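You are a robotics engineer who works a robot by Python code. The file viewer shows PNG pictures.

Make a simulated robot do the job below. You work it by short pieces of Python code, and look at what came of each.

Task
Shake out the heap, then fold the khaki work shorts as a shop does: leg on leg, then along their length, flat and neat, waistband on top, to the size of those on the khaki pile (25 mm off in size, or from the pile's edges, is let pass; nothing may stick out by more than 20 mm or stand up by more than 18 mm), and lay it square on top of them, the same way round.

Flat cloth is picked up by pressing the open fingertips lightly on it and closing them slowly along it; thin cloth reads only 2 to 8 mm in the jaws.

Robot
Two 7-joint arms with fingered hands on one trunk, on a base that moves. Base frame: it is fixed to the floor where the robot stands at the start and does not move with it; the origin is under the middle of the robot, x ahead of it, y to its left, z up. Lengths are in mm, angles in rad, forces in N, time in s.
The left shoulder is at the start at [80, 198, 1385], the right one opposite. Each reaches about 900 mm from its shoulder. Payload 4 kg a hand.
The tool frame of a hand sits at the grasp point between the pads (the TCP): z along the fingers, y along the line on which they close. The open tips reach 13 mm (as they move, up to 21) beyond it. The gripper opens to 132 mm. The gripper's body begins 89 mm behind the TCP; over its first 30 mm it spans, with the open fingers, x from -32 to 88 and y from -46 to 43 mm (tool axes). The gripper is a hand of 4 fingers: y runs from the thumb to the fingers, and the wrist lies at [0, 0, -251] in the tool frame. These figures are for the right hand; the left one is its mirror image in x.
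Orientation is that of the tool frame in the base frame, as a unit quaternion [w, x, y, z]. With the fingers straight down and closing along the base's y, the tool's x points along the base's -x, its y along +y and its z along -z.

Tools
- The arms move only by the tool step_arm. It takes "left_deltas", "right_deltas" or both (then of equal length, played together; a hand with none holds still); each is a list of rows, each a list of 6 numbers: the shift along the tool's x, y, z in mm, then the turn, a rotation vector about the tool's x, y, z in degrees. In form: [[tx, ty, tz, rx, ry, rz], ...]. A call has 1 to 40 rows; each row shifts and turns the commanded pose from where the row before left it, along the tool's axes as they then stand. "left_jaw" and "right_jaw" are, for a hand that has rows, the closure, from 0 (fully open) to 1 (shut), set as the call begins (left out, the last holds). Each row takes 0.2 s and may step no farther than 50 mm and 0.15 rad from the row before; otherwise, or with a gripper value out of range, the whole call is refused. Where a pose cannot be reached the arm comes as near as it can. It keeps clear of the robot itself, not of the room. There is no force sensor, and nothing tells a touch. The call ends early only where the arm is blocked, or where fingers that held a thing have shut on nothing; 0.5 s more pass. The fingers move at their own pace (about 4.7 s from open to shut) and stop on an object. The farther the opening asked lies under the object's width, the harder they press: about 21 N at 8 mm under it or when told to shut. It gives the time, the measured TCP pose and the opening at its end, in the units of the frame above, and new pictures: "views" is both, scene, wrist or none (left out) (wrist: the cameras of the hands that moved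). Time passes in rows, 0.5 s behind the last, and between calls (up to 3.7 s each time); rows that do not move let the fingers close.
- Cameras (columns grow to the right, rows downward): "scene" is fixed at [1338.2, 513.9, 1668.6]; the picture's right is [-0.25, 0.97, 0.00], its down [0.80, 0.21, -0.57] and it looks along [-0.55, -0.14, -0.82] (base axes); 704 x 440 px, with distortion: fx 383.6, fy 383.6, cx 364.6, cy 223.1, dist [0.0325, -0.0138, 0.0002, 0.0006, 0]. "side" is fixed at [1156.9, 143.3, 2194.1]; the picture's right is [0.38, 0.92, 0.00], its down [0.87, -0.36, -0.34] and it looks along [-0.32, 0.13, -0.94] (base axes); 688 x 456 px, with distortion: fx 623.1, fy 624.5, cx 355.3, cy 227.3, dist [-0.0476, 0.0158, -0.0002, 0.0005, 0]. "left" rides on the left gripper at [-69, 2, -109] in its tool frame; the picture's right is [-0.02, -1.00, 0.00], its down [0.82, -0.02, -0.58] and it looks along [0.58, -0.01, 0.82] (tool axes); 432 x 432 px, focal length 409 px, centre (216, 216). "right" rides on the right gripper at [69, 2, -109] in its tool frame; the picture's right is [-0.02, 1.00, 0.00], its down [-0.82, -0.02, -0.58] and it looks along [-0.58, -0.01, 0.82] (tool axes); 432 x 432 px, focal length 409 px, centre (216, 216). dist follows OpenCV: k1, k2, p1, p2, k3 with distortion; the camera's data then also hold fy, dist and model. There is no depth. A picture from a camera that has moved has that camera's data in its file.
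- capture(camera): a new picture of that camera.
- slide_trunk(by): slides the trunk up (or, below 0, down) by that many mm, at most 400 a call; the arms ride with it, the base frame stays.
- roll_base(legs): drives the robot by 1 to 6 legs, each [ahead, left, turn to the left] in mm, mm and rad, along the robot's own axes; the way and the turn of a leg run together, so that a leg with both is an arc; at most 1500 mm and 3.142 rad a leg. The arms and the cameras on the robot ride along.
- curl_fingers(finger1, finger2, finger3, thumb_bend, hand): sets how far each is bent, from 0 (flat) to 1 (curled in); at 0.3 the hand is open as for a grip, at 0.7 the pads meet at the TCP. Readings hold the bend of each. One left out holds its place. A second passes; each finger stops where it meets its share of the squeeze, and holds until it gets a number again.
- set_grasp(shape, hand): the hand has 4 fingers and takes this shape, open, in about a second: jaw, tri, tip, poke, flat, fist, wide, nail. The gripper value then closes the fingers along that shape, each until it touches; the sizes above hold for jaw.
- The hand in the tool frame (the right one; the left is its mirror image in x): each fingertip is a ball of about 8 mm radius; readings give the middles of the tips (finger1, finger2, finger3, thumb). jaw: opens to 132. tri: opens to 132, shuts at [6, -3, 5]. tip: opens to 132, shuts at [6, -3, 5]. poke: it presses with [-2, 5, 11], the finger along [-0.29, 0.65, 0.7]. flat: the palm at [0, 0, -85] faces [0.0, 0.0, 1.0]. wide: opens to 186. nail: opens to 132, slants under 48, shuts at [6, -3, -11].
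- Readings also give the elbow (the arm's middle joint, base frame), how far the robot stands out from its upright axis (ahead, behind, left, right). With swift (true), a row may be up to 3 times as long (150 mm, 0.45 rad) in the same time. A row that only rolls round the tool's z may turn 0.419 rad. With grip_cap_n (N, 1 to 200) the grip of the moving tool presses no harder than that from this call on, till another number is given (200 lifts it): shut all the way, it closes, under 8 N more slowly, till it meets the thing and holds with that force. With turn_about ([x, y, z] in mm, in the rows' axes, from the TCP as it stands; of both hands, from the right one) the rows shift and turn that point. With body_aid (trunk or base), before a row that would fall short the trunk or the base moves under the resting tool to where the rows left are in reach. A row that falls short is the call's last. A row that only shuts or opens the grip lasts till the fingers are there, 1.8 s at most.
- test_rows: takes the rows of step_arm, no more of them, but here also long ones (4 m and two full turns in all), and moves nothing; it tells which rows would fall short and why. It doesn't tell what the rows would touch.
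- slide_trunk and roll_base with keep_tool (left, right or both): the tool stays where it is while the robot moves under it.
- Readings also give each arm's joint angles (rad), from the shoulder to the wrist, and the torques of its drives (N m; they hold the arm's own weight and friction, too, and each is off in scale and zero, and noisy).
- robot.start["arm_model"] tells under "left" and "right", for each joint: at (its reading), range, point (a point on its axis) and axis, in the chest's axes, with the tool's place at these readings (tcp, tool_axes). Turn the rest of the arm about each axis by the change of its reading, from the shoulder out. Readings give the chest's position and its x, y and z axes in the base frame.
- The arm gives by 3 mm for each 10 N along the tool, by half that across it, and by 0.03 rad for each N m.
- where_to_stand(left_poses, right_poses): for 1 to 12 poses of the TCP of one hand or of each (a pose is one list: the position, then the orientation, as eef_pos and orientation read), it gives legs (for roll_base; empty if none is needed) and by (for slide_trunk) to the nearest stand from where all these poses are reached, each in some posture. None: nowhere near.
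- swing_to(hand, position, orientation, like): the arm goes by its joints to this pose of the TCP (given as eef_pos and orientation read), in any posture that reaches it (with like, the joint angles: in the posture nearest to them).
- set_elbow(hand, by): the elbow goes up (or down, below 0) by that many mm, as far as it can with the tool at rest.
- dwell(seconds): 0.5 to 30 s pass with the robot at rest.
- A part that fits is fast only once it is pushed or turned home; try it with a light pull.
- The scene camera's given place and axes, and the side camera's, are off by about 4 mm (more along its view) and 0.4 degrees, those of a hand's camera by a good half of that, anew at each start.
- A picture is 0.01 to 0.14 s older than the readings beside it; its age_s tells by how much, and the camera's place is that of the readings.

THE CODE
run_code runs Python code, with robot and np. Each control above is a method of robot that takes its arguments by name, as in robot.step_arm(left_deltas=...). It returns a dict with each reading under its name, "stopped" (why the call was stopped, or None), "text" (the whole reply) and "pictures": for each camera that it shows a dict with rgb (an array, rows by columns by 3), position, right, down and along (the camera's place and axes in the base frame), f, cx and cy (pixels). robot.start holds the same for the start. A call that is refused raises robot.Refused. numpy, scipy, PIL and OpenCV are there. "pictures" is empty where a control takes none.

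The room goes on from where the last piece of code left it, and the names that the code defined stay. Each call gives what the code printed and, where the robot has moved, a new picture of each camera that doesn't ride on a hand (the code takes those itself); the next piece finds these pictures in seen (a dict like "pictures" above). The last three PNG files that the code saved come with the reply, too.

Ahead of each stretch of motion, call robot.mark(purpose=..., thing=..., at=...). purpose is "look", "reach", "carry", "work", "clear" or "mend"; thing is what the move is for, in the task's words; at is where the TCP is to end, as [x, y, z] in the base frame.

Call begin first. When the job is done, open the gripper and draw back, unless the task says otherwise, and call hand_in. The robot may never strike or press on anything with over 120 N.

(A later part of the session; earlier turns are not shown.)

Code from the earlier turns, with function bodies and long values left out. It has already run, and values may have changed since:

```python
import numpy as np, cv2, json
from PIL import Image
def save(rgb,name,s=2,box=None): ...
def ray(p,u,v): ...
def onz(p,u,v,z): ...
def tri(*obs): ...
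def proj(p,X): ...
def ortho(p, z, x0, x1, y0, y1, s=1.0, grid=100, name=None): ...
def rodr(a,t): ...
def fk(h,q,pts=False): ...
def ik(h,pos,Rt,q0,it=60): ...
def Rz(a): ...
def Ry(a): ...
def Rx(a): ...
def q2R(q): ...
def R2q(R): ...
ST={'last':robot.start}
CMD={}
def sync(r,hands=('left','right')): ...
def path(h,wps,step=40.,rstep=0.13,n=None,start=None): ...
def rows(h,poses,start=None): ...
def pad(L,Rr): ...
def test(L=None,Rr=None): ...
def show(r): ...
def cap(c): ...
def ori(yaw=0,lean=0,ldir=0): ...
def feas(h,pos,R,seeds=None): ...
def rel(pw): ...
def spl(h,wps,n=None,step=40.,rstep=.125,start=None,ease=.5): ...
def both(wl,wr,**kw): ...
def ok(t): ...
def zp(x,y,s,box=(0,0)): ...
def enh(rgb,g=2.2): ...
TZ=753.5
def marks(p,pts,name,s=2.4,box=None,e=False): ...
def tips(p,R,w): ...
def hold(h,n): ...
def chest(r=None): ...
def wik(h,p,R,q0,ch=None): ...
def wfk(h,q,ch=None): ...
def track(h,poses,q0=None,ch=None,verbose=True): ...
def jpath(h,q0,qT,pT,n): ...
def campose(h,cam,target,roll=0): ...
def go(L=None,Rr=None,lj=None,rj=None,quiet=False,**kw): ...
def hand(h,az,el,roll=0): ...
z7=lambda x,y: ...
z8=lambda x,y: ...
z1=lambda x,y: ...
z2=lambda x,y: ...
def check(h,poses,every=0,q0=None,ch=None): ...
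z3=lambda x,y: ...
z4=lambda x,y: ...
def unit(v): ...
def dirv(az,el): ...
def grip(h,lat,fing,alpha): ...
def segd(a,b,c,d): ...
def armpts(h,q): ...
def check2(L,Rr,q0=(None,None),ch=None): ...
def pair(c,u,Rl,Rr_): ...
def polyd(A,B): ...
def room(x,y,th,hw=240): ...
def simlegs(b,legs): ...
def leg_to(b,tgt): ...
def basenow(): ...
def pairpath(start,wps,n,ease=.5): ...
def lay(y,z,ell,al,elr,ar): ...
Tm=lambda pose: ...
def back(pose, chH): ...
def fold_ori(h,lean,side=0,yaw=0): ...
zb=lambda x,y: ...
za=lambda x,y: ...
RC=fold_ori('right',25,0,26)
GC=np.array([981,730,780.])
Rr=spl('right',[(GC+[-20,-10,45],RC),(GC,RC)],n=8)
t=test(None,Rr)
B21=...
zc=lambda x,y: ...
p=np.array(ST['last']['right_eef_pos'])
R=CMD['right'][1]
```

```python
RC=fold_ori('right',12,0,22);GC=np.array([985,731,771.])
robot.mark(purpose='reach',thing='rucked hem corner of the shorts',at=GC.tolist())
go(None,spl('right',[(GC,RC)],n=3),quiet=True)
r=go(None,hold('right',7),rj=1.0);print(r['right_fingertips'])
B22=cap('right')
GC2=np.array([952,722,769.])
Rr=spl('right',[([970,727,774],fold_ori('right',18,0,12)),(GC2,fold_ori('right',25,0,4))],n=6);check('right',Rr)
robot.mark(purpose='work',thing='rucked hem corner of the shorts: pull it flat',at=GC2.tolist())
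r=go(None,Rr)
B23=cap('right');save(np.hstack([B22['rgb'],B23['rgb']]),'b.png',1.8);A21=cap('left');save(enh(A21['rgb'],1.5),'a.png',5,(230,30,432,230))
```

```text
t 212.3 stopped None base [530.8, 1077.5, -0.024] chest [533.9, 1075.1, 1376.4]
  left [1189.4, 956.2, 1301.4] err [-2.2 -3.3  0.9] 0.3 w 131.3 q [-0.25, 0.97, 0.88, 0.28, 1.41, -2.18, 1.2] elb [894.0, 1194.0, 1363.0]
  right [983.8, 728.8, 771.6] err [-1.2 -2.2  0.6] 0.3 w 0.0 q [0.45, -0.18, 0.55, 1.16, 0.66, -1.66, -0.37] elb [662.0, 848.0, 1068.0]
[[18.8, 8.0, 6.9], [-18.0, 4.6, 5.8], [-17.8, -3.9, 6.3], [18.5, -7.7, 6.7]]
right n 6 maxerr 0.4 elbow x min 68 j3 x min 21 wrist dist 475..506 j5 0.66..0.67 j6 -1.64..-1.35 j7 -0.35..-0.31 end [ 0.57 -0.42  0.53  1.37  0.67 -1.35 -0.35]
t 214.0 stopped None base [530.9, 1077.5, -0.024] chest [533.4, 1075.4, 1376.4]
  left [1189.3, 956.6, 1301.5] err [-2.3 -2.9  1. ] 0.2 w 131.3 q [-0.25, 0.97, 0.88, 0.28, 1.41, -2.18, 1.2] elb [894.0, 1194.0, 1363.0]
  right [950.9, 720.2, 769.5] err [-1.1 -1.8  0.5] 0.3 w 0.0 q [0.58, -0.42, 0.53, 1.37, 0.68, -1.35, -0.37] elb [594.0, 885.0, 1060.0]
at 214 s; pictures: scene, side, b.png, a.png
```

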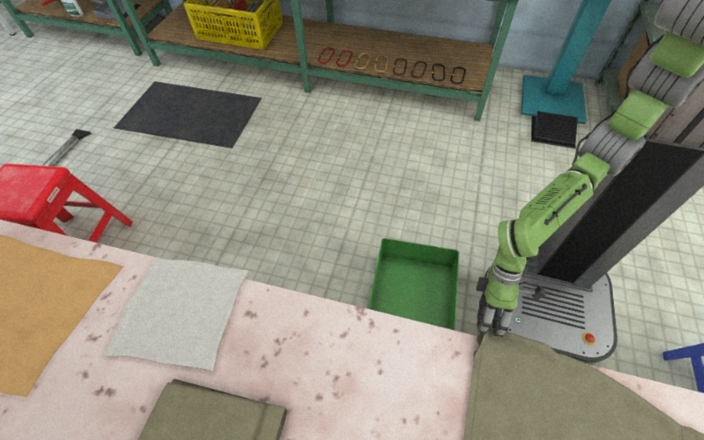

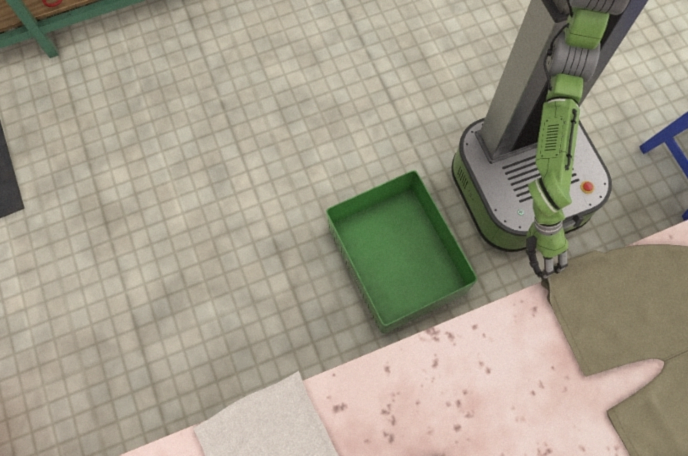

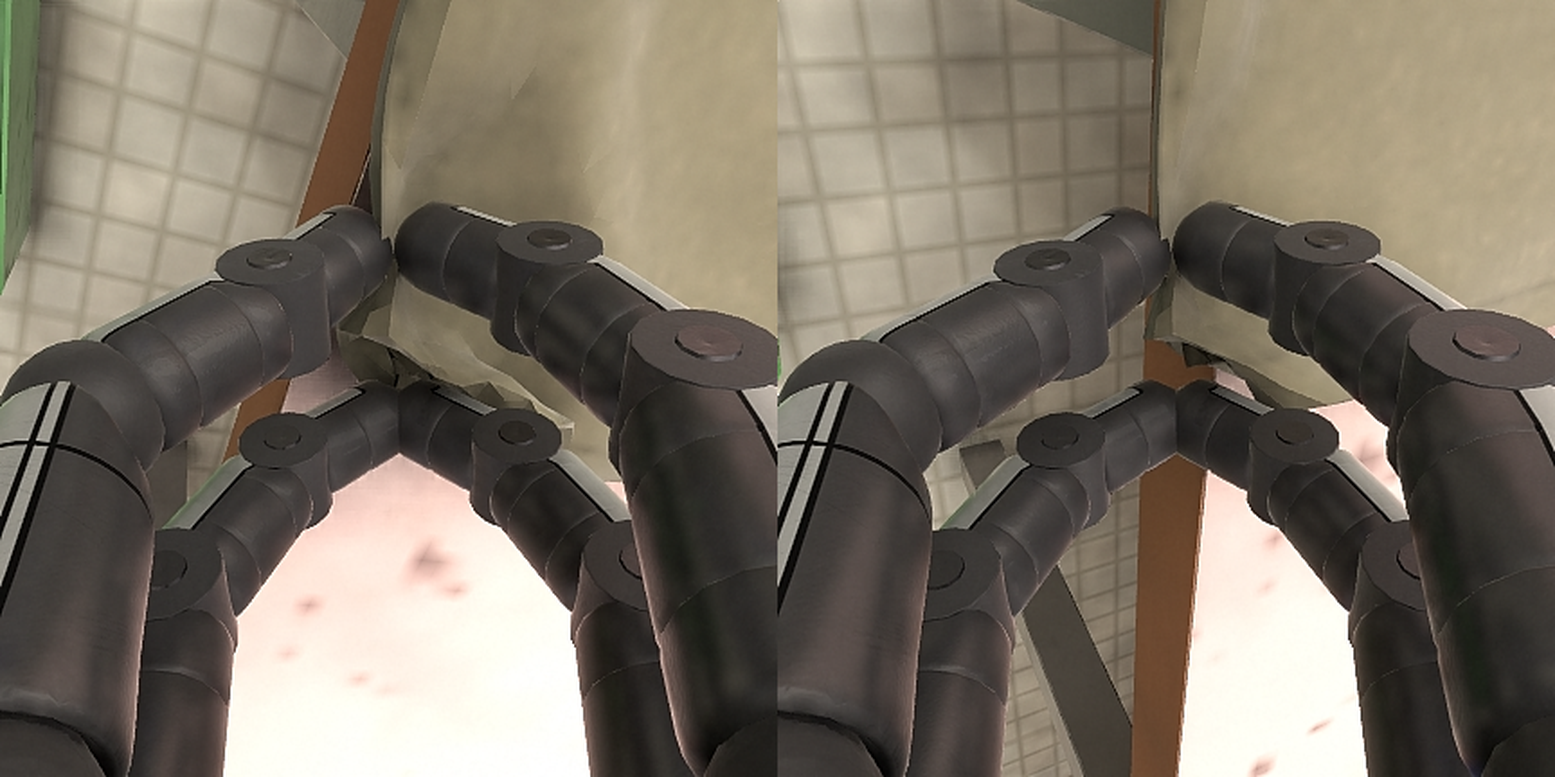

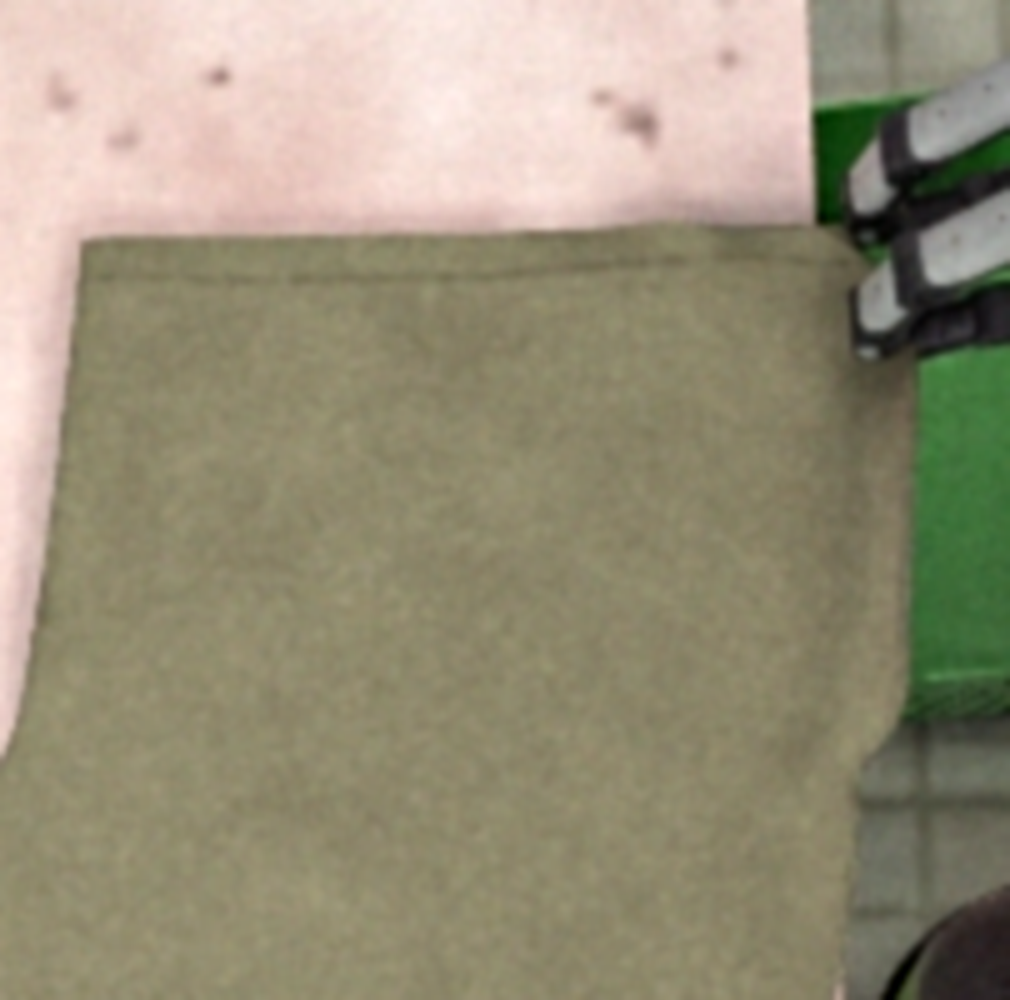

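```python
p,R=CMD['right']
robot.mark(purpose='clear',thing='hem corner of the shorts',at=[1000,740,900])
Rr=hold('right',4)+spl('right',[(p+[-8,-4,35],None),([985,735,885],fold_ori('right',12,0,10))],n=6);check('right',Rr)
r=go(None,Rr,rj=0.68)
A22=cap('left');ortho(A22,757,900,1620,620,1240,1.5,grid=50,name='c.png');B24=cap('right');save(B24['rgb'],'b.png',2)
```

```text
right n 10 maxerr 0.4 elbow x min 61 j3 x min 13 wrist dist 426..476 j5 0.67..0.80 j6 -2.03..-1.35 j7 -0.36..0.09 end [ 0.41 -0.35  0.85  1.33  0.8  -2.03  0.09]
t 217.0 stopped None base [530.8, 1077.5, -0.024] chest [534.6, 1075.1, 1376.4]
  left [1190.0, 956.2, 1301.0] err [-1.6 -3.3  0.5] 0.3 w 131.3 q [-0.25, 0.97, 0.88, 0.28, 1.41, -2.18, 1.2] elb [894.0, 1194.0, 1362.0]
  right [984.0, 732.6, 885.2] err [-1.  -2.4  0.2] 0.2 w 43.9 q [0.42, -0.36, 0.87, 1.33, 0.79, -2.03, 0.08] elb [653.0, 855.0, 1090.0]
at 217 s; pictures: scene, side, c.png, b.png
```

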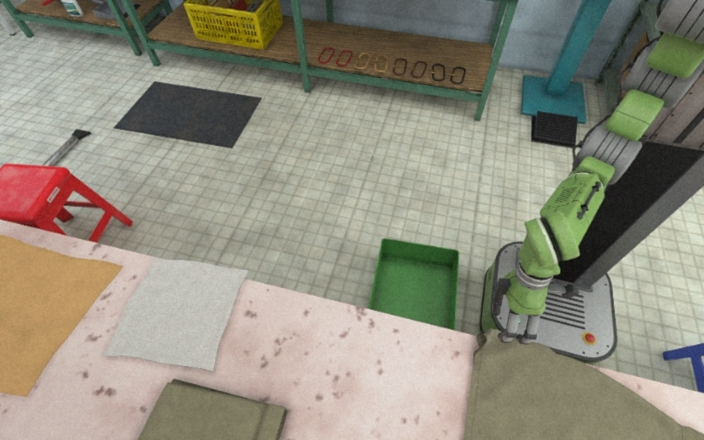

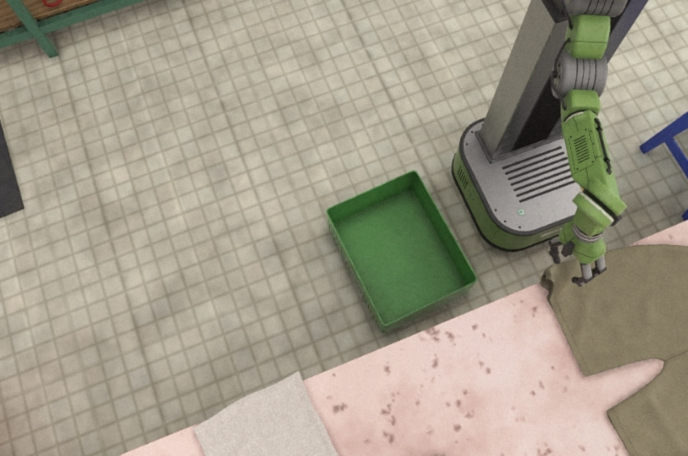

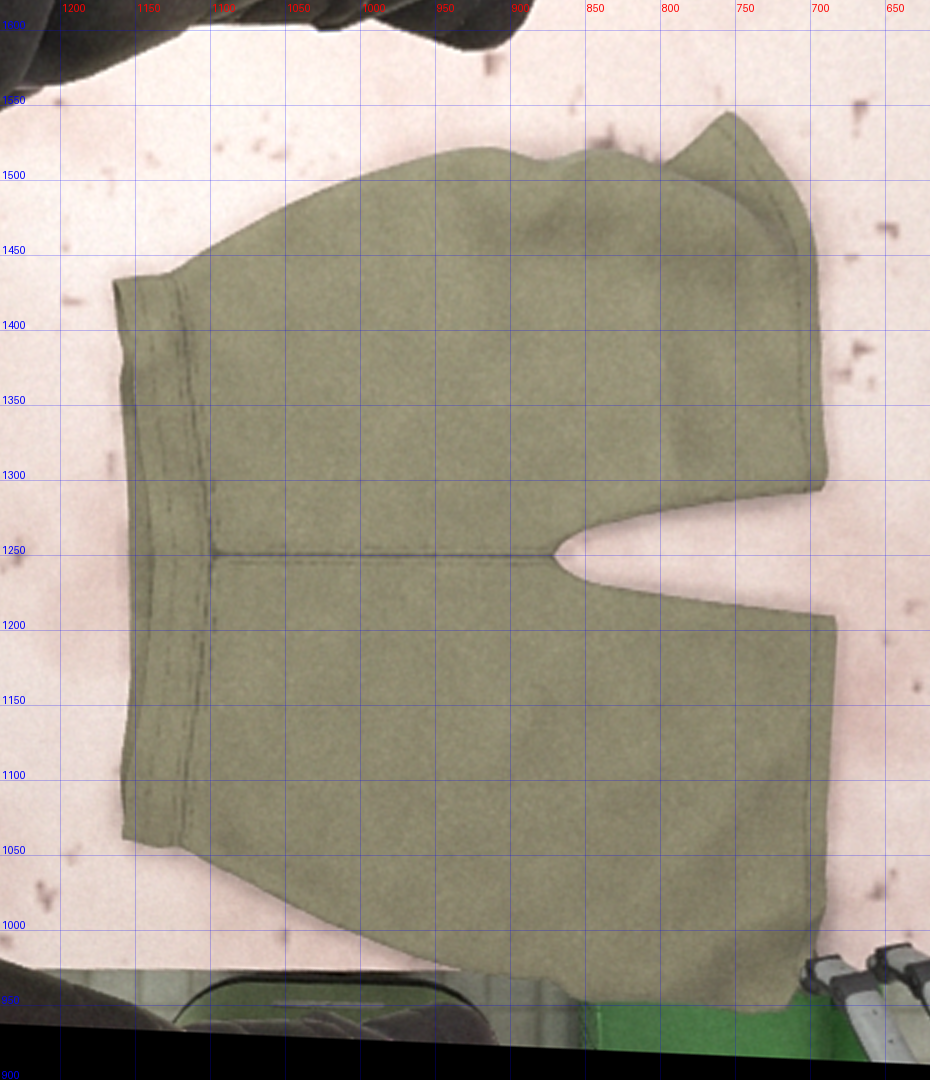

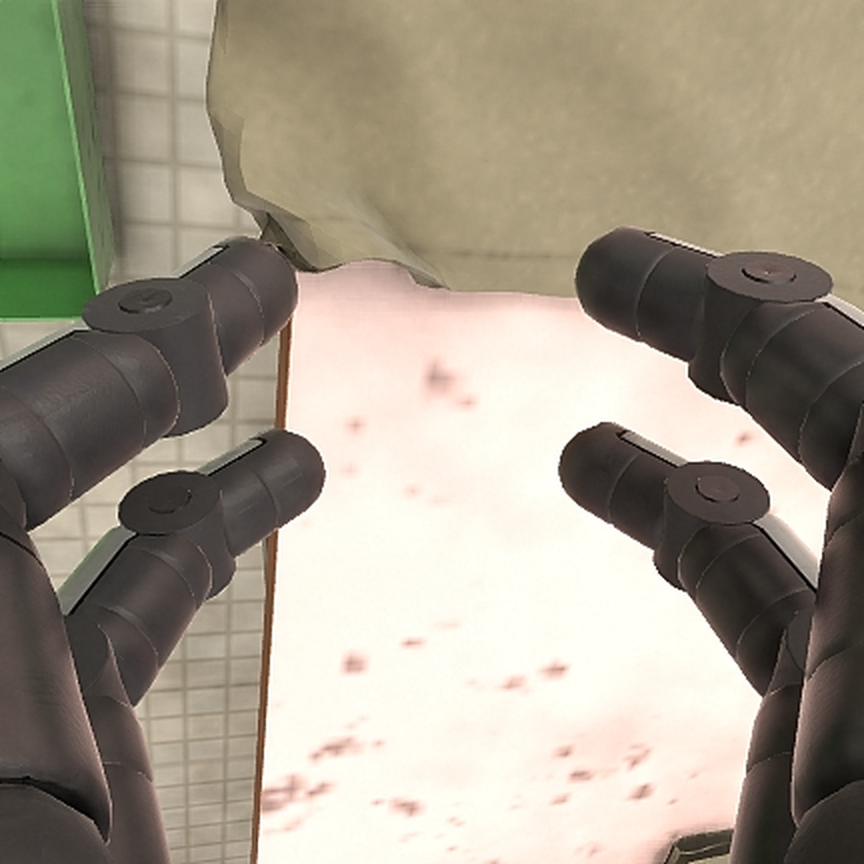

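```python
save(enh(B24['rgb'],1.5),'a.png',7,(90,50,250,170))
D9=cap('side');S9=cap('scene')
Image.fromarray(np.hstack([np.array(Image.fromarray(enh(D9['rgb'],1.5)).crop((530,250,590,310)).resize((700,700),Image.LANCZOS)),np.array(Image.fromarray(enh(S9['rgb'],1.5)).crop((460,315,520,375)).resize((700,700),Image.LANCZOS))])).save('c.png')
save(enh(A22['rgb'],1.5),'b.png',12,(340,60,425,150))
```

```text
at 217 s; pictures: a.png, c.png, b.png
```

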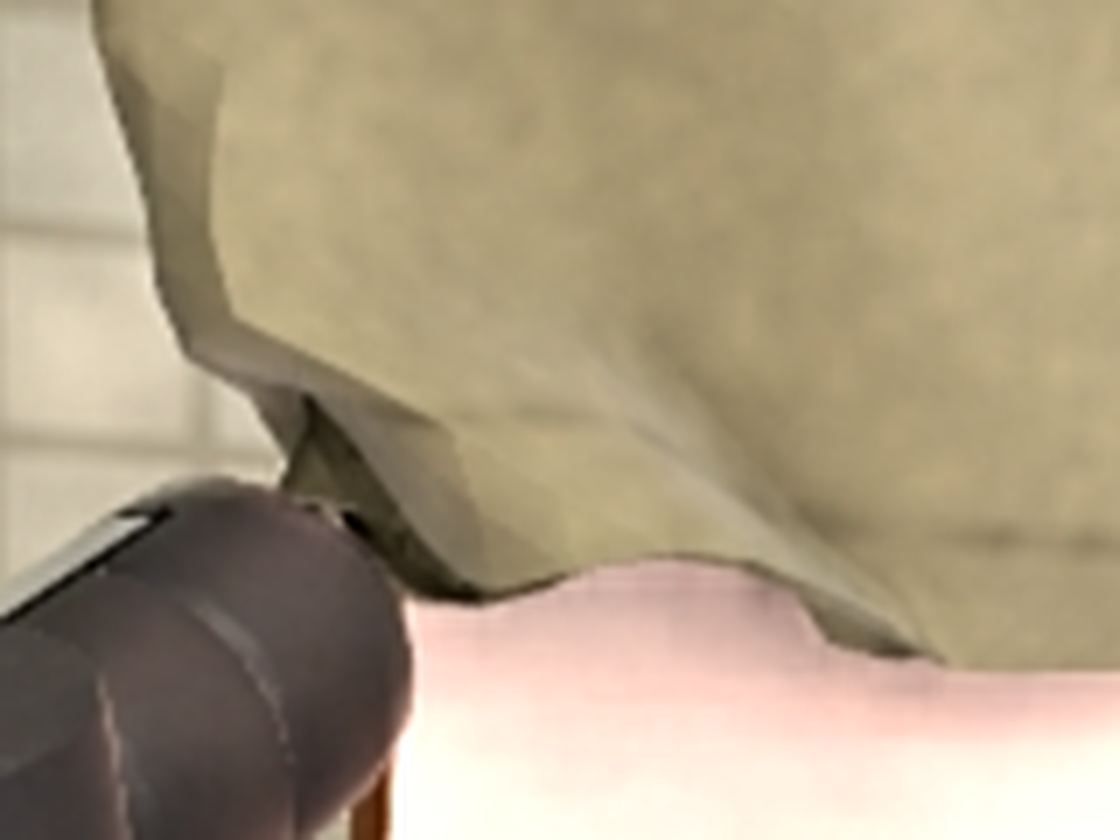

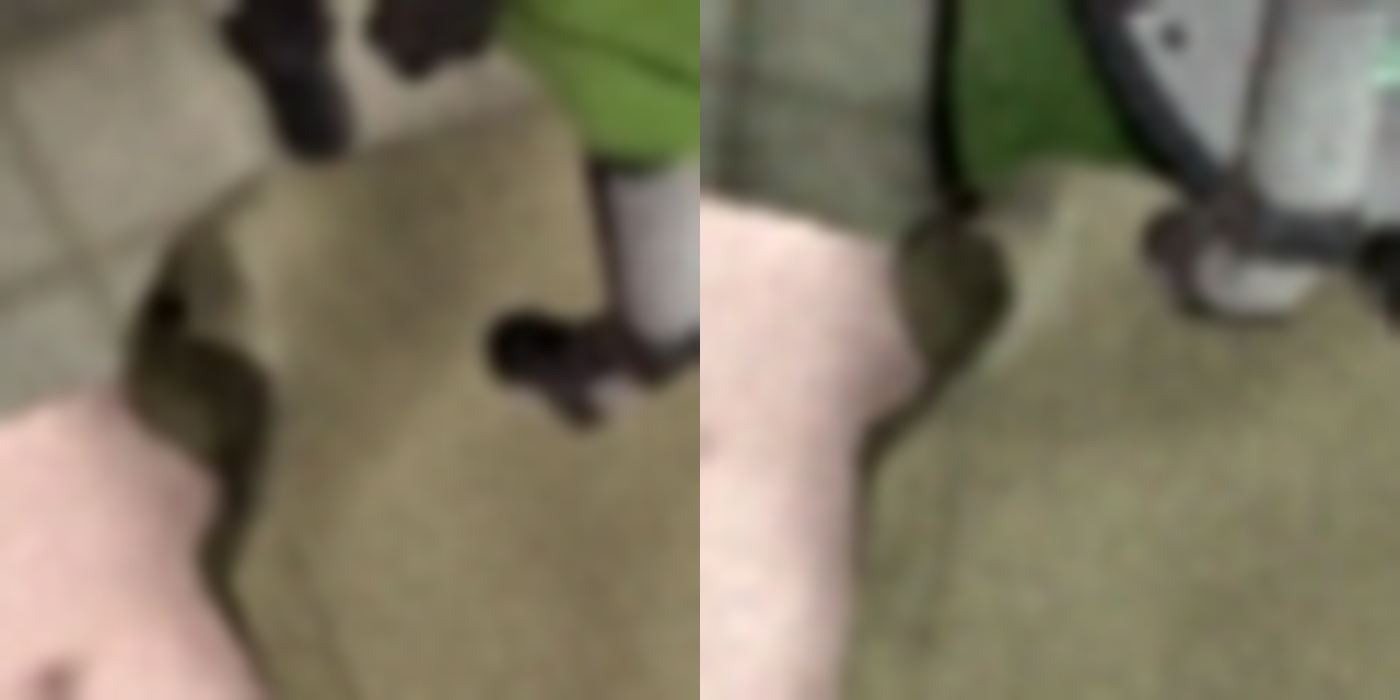

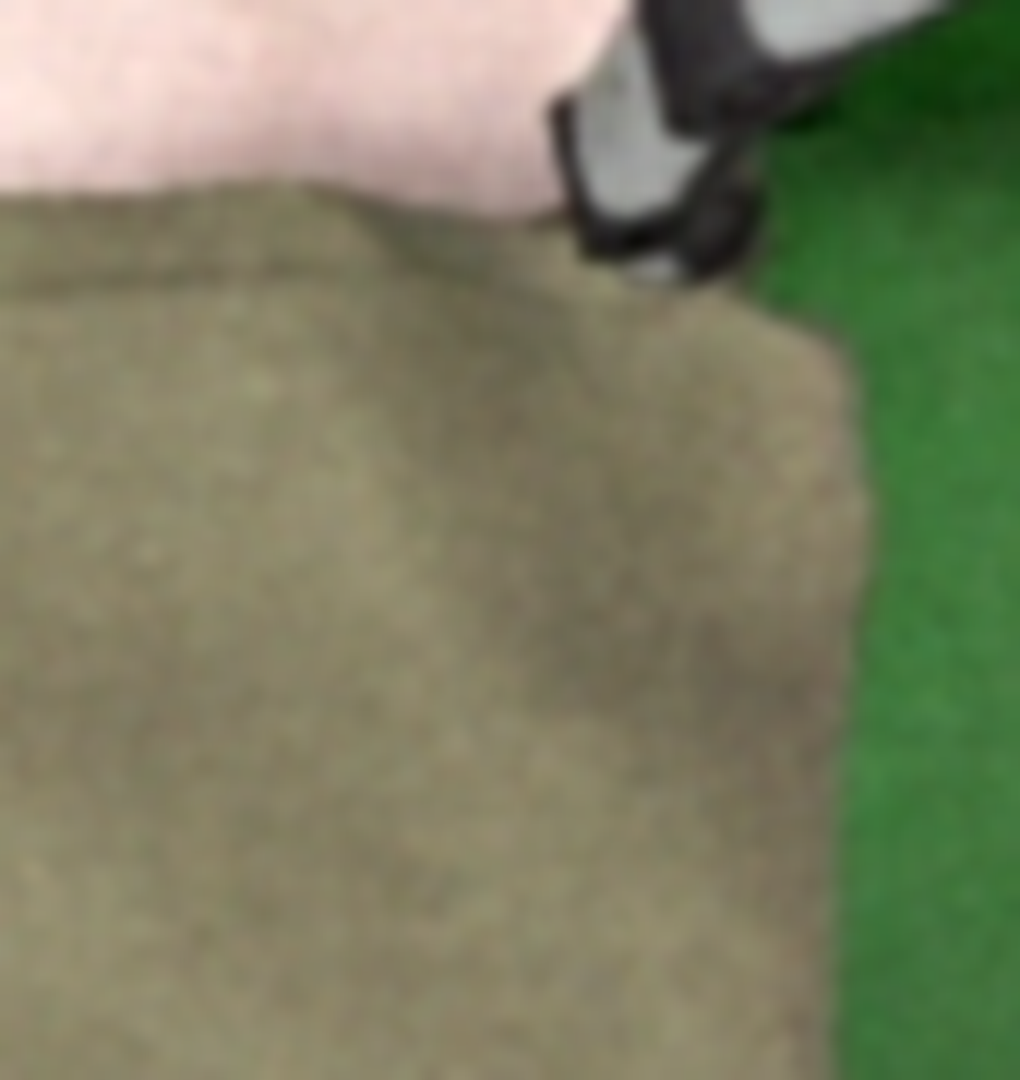

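```python
c,C=chest();chH=(c+[0,0,-140],C)
q0=np.array(ST['last']['right_joint angles'])
for az,el in ((90,-35),(80,-40),(75,-45),(65,-40),(100,-50)):
    Rt=hand('right',az,el)
    Rr=spl('right',[([975,660,830],Rt),([972,700,785],Rt)]);print(az,el);Q=check('right',Rr,ch=chH)
```

```text
90 -35
right n 11 maxerr 0.2 elbow x min 163 j3 x min 24 wrist dist 392..616 j5 1.27..1.87 j6 -2.79..-2.60 j7 0.41..0.51 end [ 0.78  0.46  0.65  0.21  1.82 -2.7   0.41]
80 -40
right n 11 maxerr 0.1 elbow x min 161 j3 x min 23 wrist dist 390..578 j5 1.25..1.82 j6 -2.69..-2.56 j7 0.46..0.55 end [ 0.81  0.18  0.92  0.34  1.74 -2.56  0.46]
75 -45
right n 10 maxerr 0.1 elbow x min 161 j3 x min 23 wrist dist 390..551 j5 1.25..1.75 j6 -2.65..-2.48 j7 0.49..0.59 end [ 0.81  0.02  1.02  0.48  1.66 -2.48  0.51]
65 -40
right n 12 maxerr 0.4 elbow x min 159 j3 x min 21 wrist dist 386..540 j5 1.23..1.78 j6 -2.60..-2.38 j7 0.49..0.63 end [ 0.87 -0.07  1.05  0.53  1.7  -2.38  0.54]
100 -50
right n 9 maxerr 0.2 elbow x min 166 j3 x min 26 wrist dist 396..584 j5 1.27..1.70 j6 -2.81..-2.61 j7 0.38..0.47 end [ 0.68  0.28  0.87  0.35  1.64 -2.72  0.38]
at 217 s; pictures: none, as the robot has not moved
```

```python
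robot.mark(purpose='mend',thing='dented hem corner of the shorts',at=[978,660,800])
r=robot.slide_trunk(by=-140,keep_tool='right');ST['last']=r;sync(r);show(r)
RH=hand('right',85,-38)
Rr=spl('right',[([975,670,850],hand('right',70,-50)),([975,662,800],RH)]);check('right',Rr);t=test(None,Rr)
if ok(t):
    r=go(None,Rr,rj=0.74)
    B25=cap('right');save(enh(B25['rgb'],1.2),'b.png',2.4)
```

```text
t 220.2 stopped None base [530.8, 1077.5, -0.024] chest [533.7, 1075.2, 1311.9]
  left [1189.3, 956.6, 1221.9] err [0. 0. 0.] 0.0 w 131.3 q [-0.25, 0.92, 0.87, 0.34, 1.41, -2.18, 1.2] elb [894.0, 1194.0, 1283.0]
  right [983.7, 732.5, 886.7] err [0. 0. 0.] 0.0 w 43.9 q [0.42, -0.35, 0.95, 1.42, 0.98, -2.32, 0.28] elb [665.0, 849.0, 1035.0]
right n 11 maxerr 0.4 elbow x min 146 j3 x min 31 wrist dist 410..645 j5 1.06..1.60 j6 -2.46..-2.28 j7 -0.01..0.54 end [ 0.84  0.89 -0.07  0.32  1.45 -2.28 -0.01]
every row is in reach
right fingertips at the last pose, as now bent (base frame): [[1005.0, 674.0, 812.0], [1003.0, 652.0, 783.0], [945.0, 657.0, 783.0], [946.0, 679.0, 811.0]]
t 223.2 stopped None base [530.8, 1077.5, -0.024] chest [534.2, 1074.1, 1311.9]
  left [1189.3, 956.7, 1222.0] err [0.  0.1 0.1] 0.1 w 131.3 q [-0.25, 0.92, 0.88, 0.34, 1.41, -2.18, 1.2] elb [893.0, 1195.0, 1283.0]
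  right [975.8, 660.6, 799.4] err [ 0.8 -1.4 -0.6] 0.4 w 34.0 q [0.84, 0.94, -0.13, 0.31, 1.43, -2.26, -0.04] elb [787.0, 662.0, 1122.0]
at 223 s; pictures: scene, side, b.png
```

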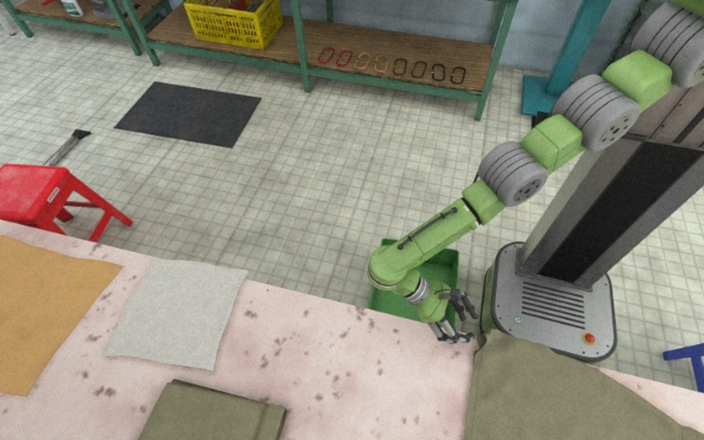

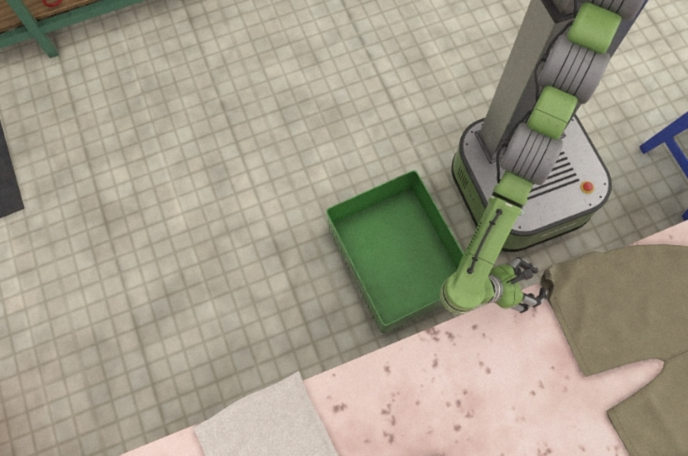

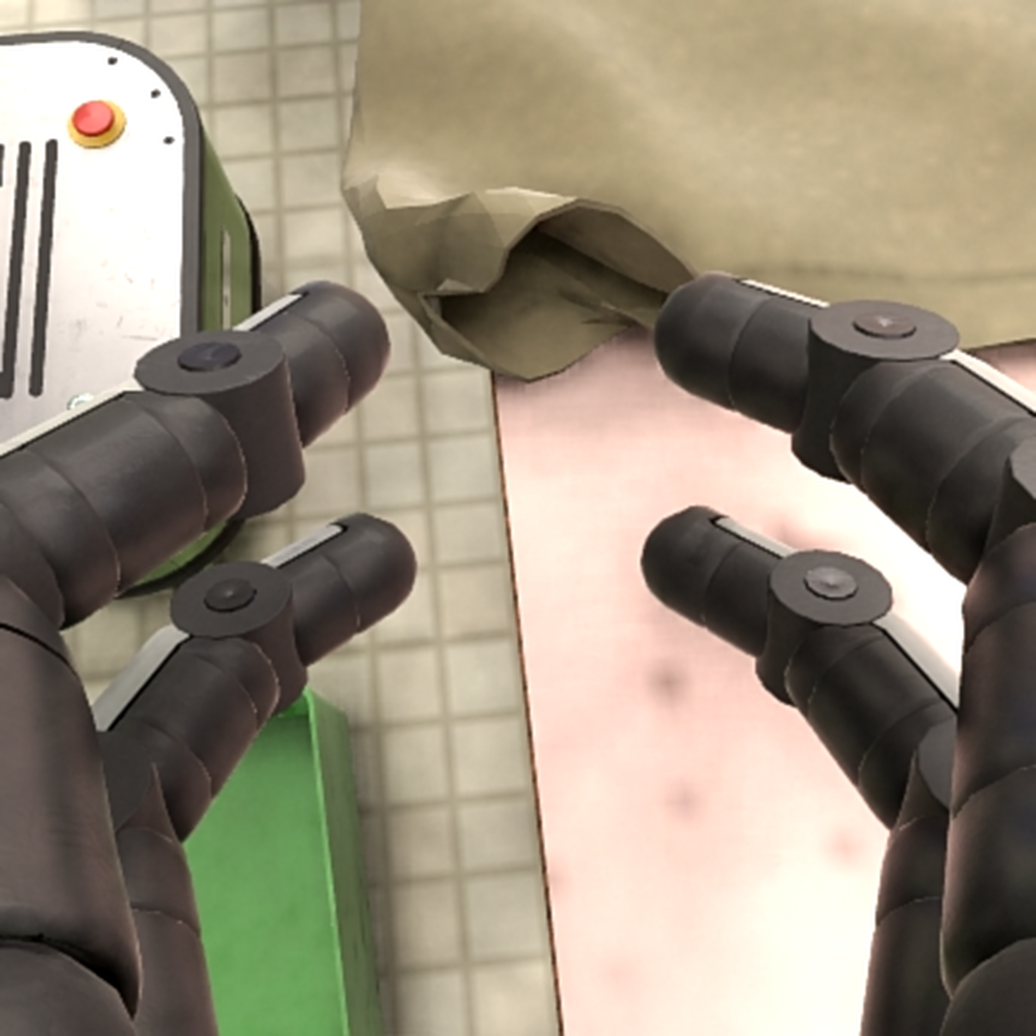

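```python
z24=lambda x,y:(B24,*zp(x,y,7,(90,50)));z25=lambda x,y:(B25,*zp(x,y,2.4))
print('shoulder',tri(z24(185,355),z25(343,187)))
print('corner',tri(z24(283,487),z25(420,297)))
print('arch',tri(z24(690,555),z25(582,202)))
print('hem foot',tri(z24(940,662),z25(700,280)))
print('X',tri(z24(308,397),z25(405,250)))
print('stain',tri((B24,*zp(438,378,2)),z25(775,530)))
for uv in ((528,378),(440,350),(480,292),(530,230)): print(uv,[onz(*z25(*uv),z).round().tolist() for z in (755,765,775)])
save(enh(B25['rgb'],1.5),'b.png',6.5,(130,50,300,170))
```

```text
shoulder (array([953.6, 722.7, 777.1]), [1.6, 1.6])
corner (array([963. , 707.9, 763.5]), [0.4, 0.4])
arch (array([992.7, 711.6, 782.1]), [1.1, 1.1])
hem foot (array([1014.3,  700.2,  774. ]), [3.6, 3.6])
X (array([962.9, 716.3, 766.2]), [2.1, 2.1])
stain (array([1022.4,  659.5,  757. ]), [2.4, 2.4])
(528, 378) [[981.0, 694.0, 755.0], [980.0, 689.0, 765.0], [980.0, 684.0, 775.0]]
(440, 350) [[965.0, 701.0, 755.0], [965.0, 696.0, 765.0], [966.0, 691.0, 775.0]]
(480, 292) [[973.0, 712.0, 755.0], [973.0, 707.0, 765.0], [973.0, 701.0, 775.0]]
(530, 230) [[984.0, 725.0, 755.0], [984.0, 718.0, 765.0], [983.0, 712.0, 775.0]]
at 223 s; pictures: b.png
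```

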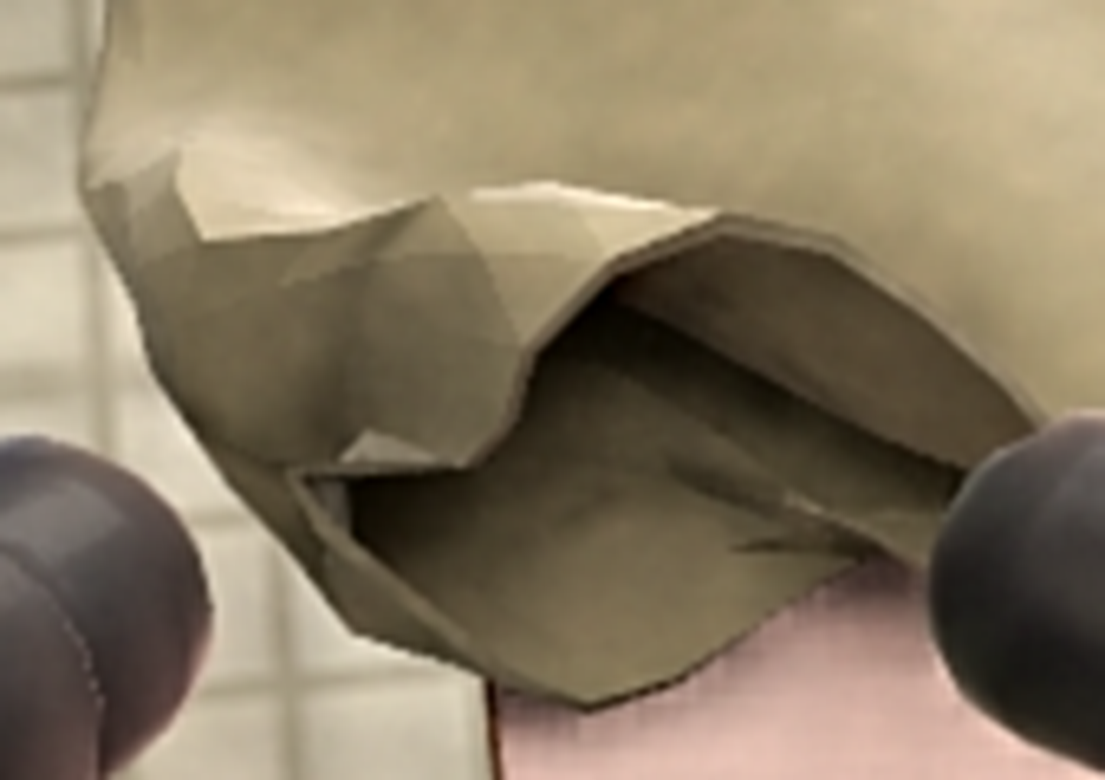

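```python
RH=hand('right',88,-38)
Rr=path('right',[([963,692,800],RH,2),([963,710,785],RH,2),([963,721,783.5],RH,2)]);check('right',Rr);t=test(None,Rr)
if ok(t):
    robot.mark(purpose='mend',thing='dented hem corner of the shorts',at=[963,721,783.5])
    r=go(None,Rr,rj=0.79)
    B26=cap('right');save(enh(B26['rgb'],1.2),'b.png',2.4)
```

```text
right n 6 maxerr 0.1 elbow x min 239 j3 x min 128 wrist dist 619..635 j5 1.50..1.53 j6 -2.40..-2.35 j7 0.05..0.10 end [ 0.77  0.42  0.48  0.31  1.53 -2.36  0.1 ]
every row is in reach
right fingertips at the last pose, as now bent (base frame): [[988.0, 734.0, 795.0], [988.0, 712.0, 767.0], [938.0, 714.0, 767.0], [938.0, 736.0, 795.0]]
t 225.3 stopped None base [530.8, 1077.5, -0.024] chest [534.1, 1074.4, 1312.8]
  left [1189.4, 956.5, 1221.8] err [ 0.1 -0.1 -0.1] 0.0 w 131.3 q [-0.25, 0.92, 0.88, 0.34, 1.41, -2.18, 1.2] elb [893.0, 1194.0, 1283.0]
  right [963.1, 720.0, 784.5] err [ 0.1 -1.   1. ] 0.3 w 27.6 q [0.77, 0.49, 0.15, 0.69, 1.68, -2.55, 0.31] elb [751.0, 729.0, 1051.0]
at 225 s; pictures: scene, side, b.png
```

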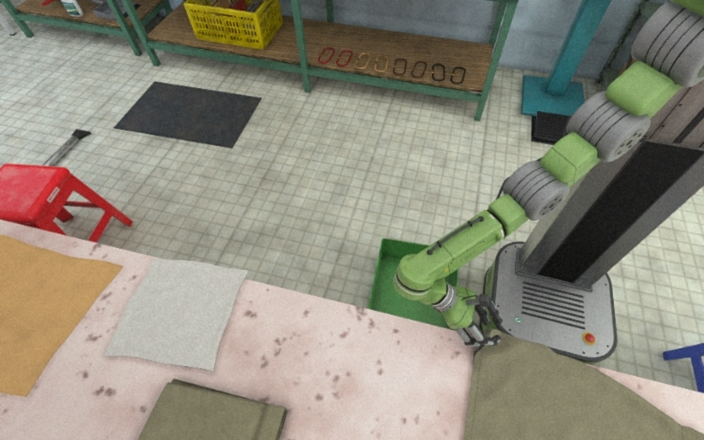

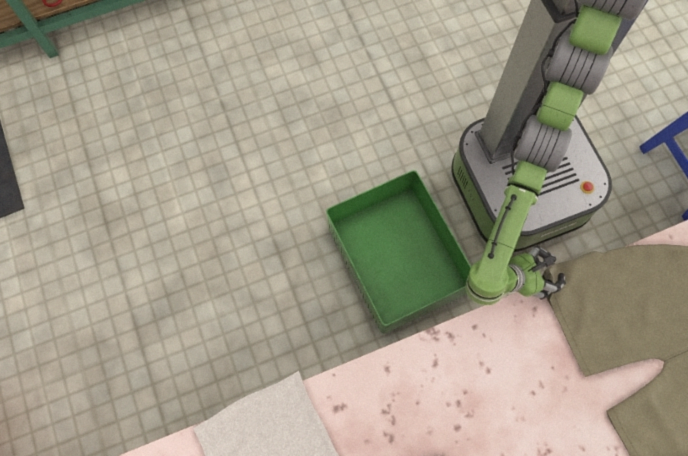

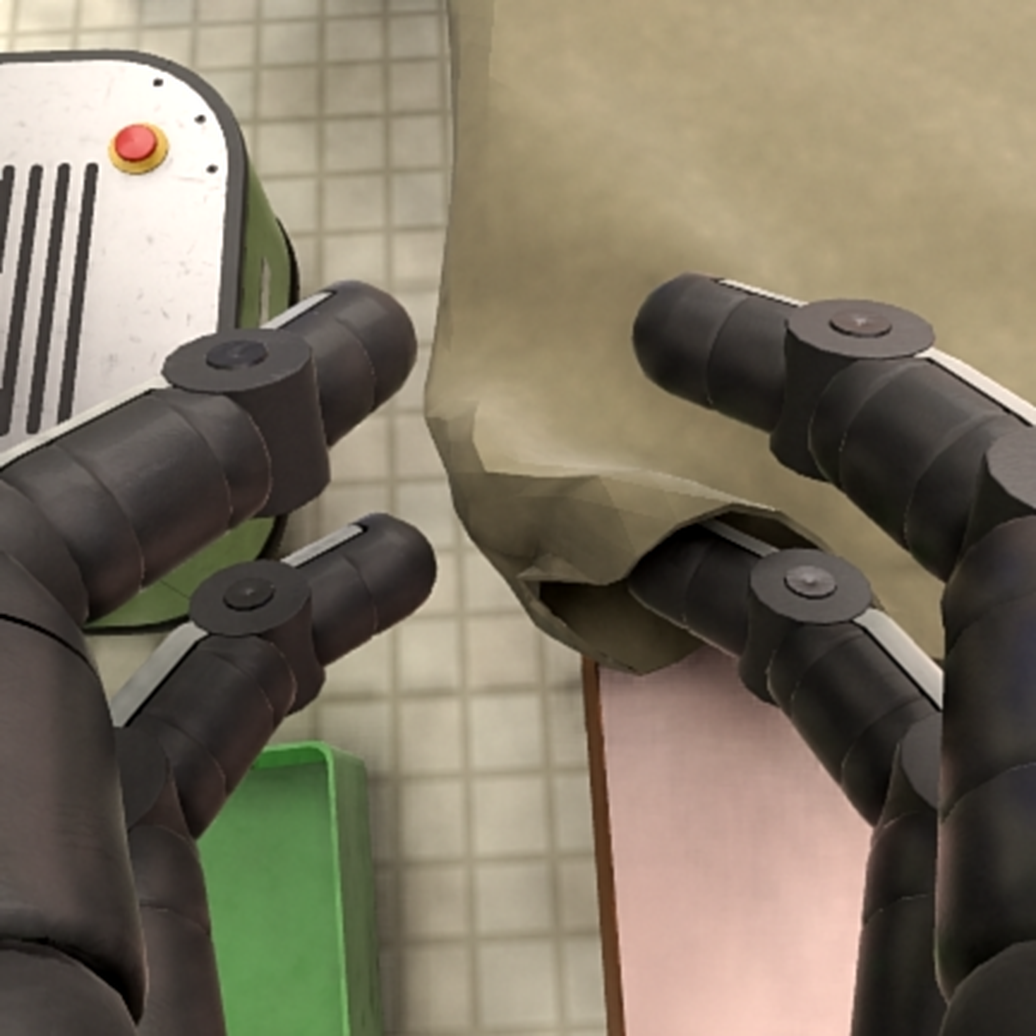

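```python
p,R=CMD['right']
robot.mark(purpose='mend',thing='dented hem corner of the shorts',at=[947,703,782])
r=go(None,path('right',[(p+[-2,3,-1],None,2)])+[(p+[-2,3,-1],R)]*4,rj=1.0);print(r['right_fingertips'])
B27=cap('right')
r=go(None,spl('right',[([947,703,782],None)],n=4))
B28=cap('right');save(enh(np.hstack([B27['rgb'],B28['rgb']]),1.2),'b.png',2)
D9=cap('side');S9=cap('scene')
Image.fromarray(np.hstack([np.array(Image.fromarray(enh(D9['rgb'],1.5)).crop((520,250,590,320)).resize((700,700),Image.LANCZOS)),np.array(Image.fromarray(enh(S9['rgb'],1.5)).crop((455,310,525,380)).resize((700,700),Image.LANCZOS))])).save('c.png')
```

```text
t 227.0 stopped None base [530.8, 1077.5, -0.024] chest [534.2, 1074.3, 1312.7]
  left [1189.5, 956.4, 1221.7] err [ 0.2 -0.2 -0.2] 0.0 w 131.3 q [-0.25, 0.92, 0.88, 0.34, 1.41, -2.18, 1.2] elb [893.0, 1194.0, 1283.0]
  right [960.8, 723.0, 783.1] err [-0.2 -1.   0.6] 0.3 w 0.0 q [0.77, 0.47, 0.16, 0.7, 1.69, -2.55, 0.32] elb [749.0, 732.0, 1048.0]
[[18.6, 7.3, 7.5], [-18.0, 7.1, 8.5], [-17.9, -8.4, 8.0], [17.6, -5.4, 7.2]]
t 228.6 stopped None base [530.9, 1077.5, -0.024] chest [534.3, 1074.3, 1312.7]
  left [1189.6, 956.5, 1221.7] err [ 0.3 -0.1 -0.2] 0.0 w 131.3 q [-0.25, 0.92, 0.88, 0.34, 1.41, -2.18, 1.2] elb [893.0, 1194.0, 1283.0]
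  right [946.9, 701.7, 783.0] err [-0.1 -1.3  1. ] 0.3 w 0.0 q [0.82, 0.51, 0.14, 0.66, 1.68, -2.58, 0.29] elb [747.0, 719.0, 1055.0]
at 230 s; pictures: scene, side, b.png, c.png
```

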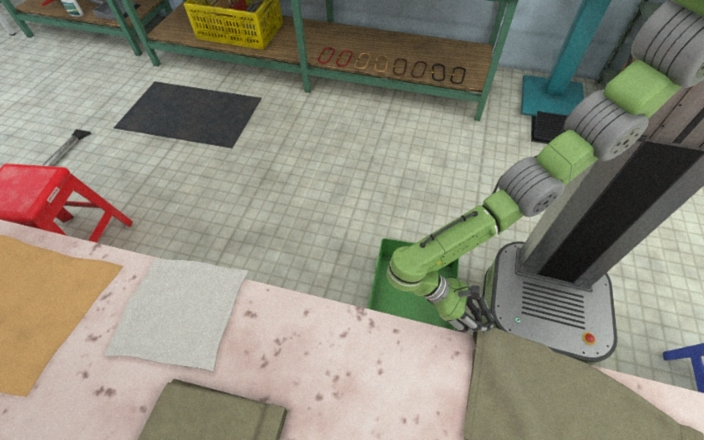

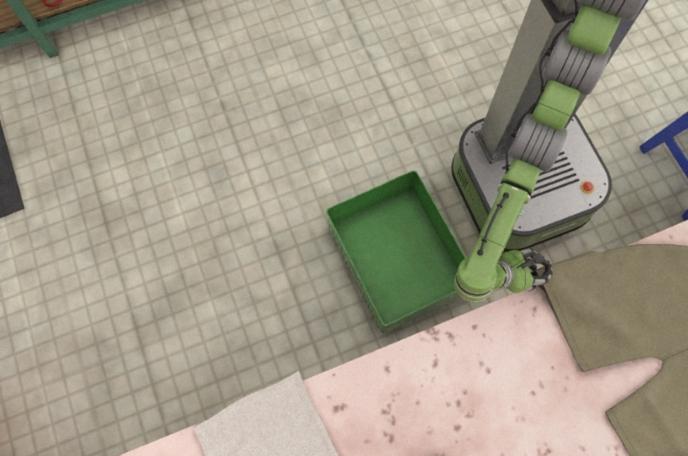

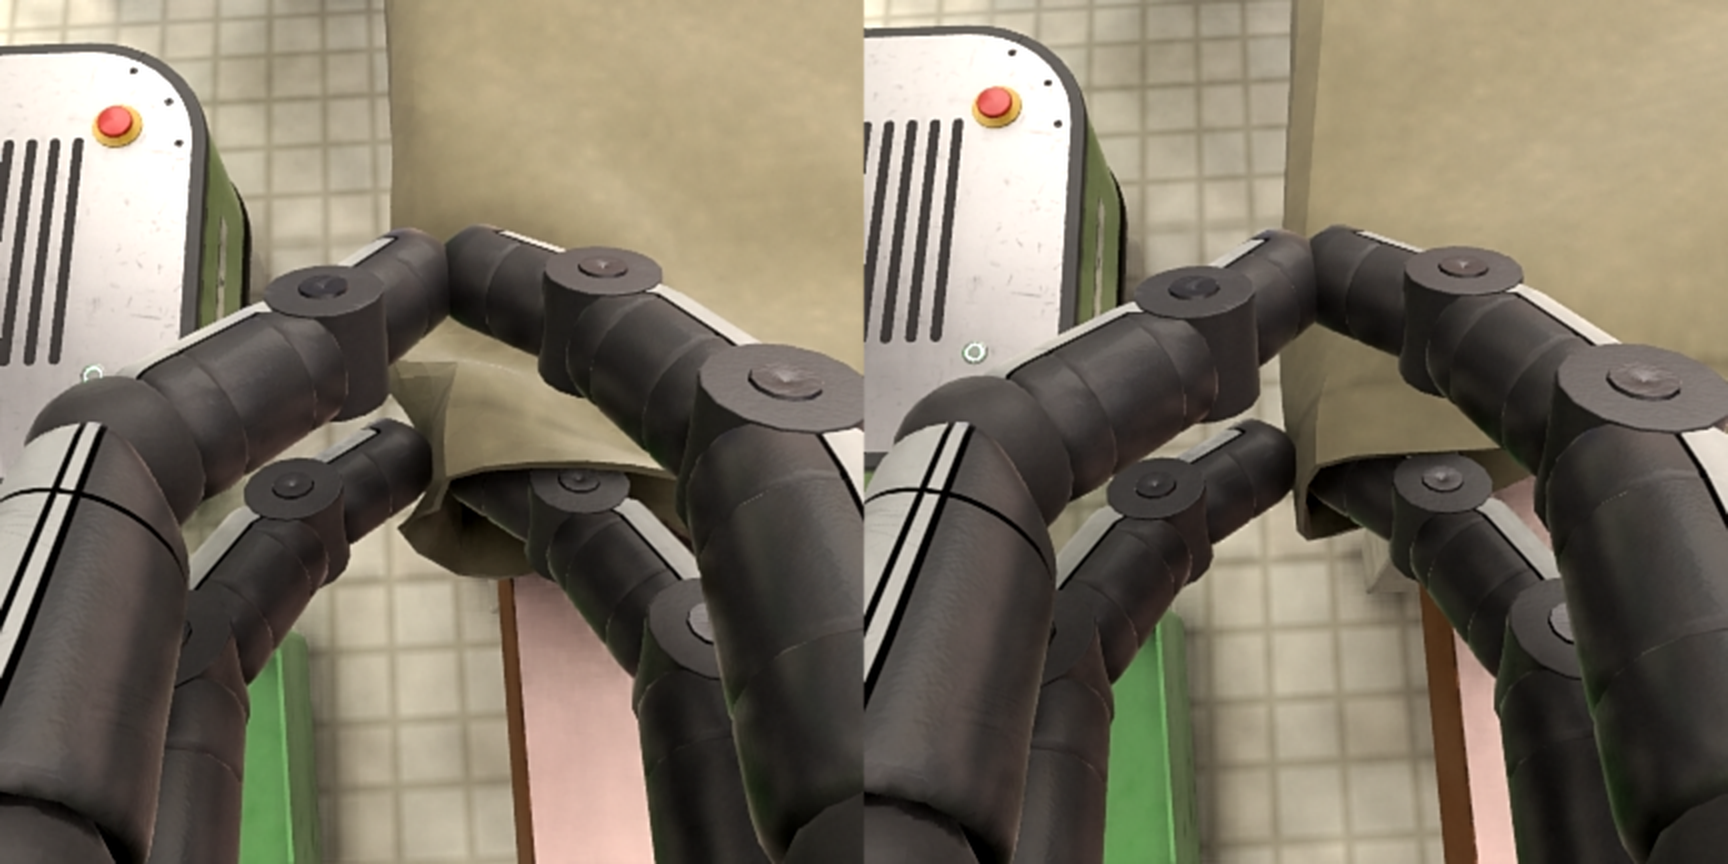

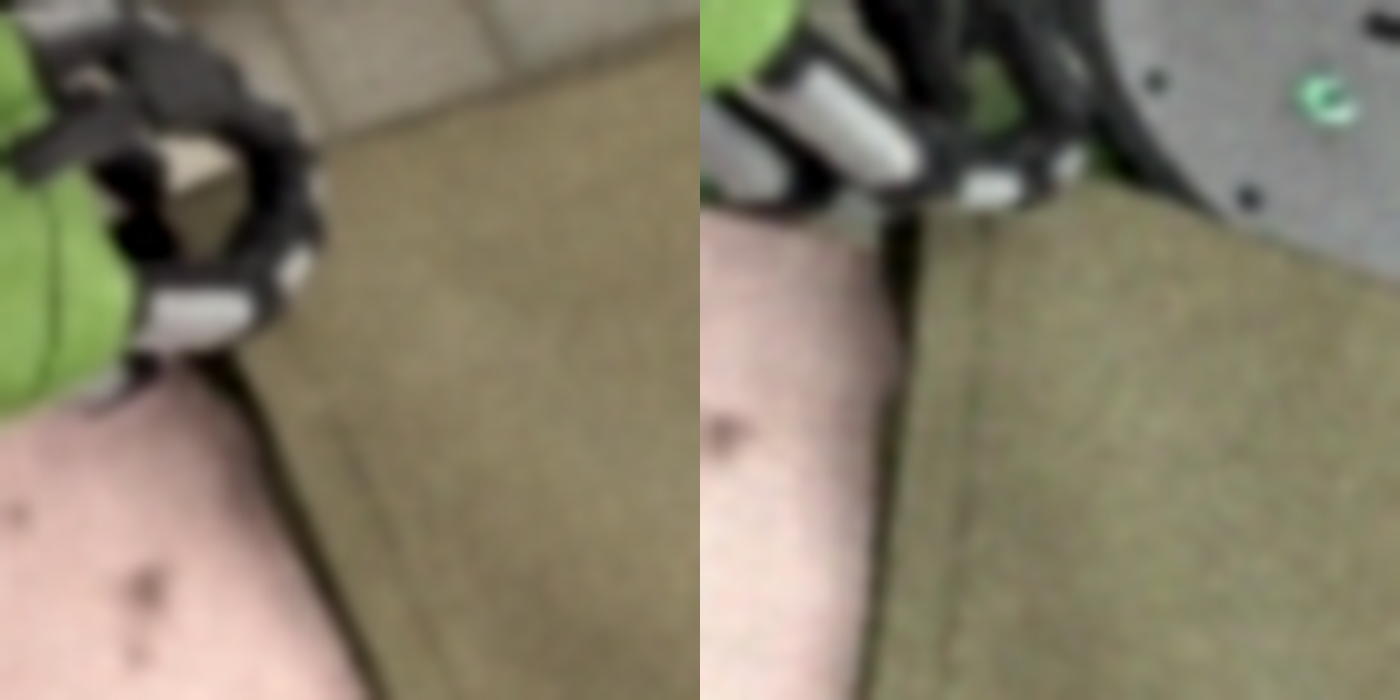

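```python
p,R=CMD['right']
robot.mark(purpose='clear',thing='hem corner of the shorts',at=[985,680,880])
Rr=hold('right',2)+spl('right',[(p+[2,-28,2],None),([975,668,830],hand('right',80,-45))],n=6);check('right',Rr)
r=go(None,Rr,rj=0.86)
B29=cap('right');save(enh(B29['rgb'],1.2),'b.png',2.2)
A23=cap('left');ortho(A23,757,900,1620,620,1240,1.5,grid=50,name='c.png');
```

```text
right n 8 maxerr 0.2 elbow x min 218 j3 x min 122 wrist dist 592..638 j5 1.56..1.75 j6 -2.64..-2.47 j7 0.12..0.55 end [ 0.83  0.4   0.35  0.78  1.75 -2.64  0.55]
t 233.8 stopped None base [530.8, 1077.5, -0.024] chest [534.2, 1074.1, 1312.7]
  left [1189.6, 956.3, 1221.7] err [ 0.3 -0.3 -0.2] 0.0 w 131.3 q [-0.25, 0.92, 0.88, 0.34, 1.41, -2.18, 1.2] elb [893.0, 1194.0, 1283.0]
  right [974.5, 667.6, 830.2] err [-0.5 -0.4  0.2] 0.3 w 17.7 q [0.83, 0.39, 0.39, 0.74, 1.74, -2.63, 0.53] elb [741.0, 722.0, 1062.0]
at 234 s; pictures: scene, side, b.png, c.png
```

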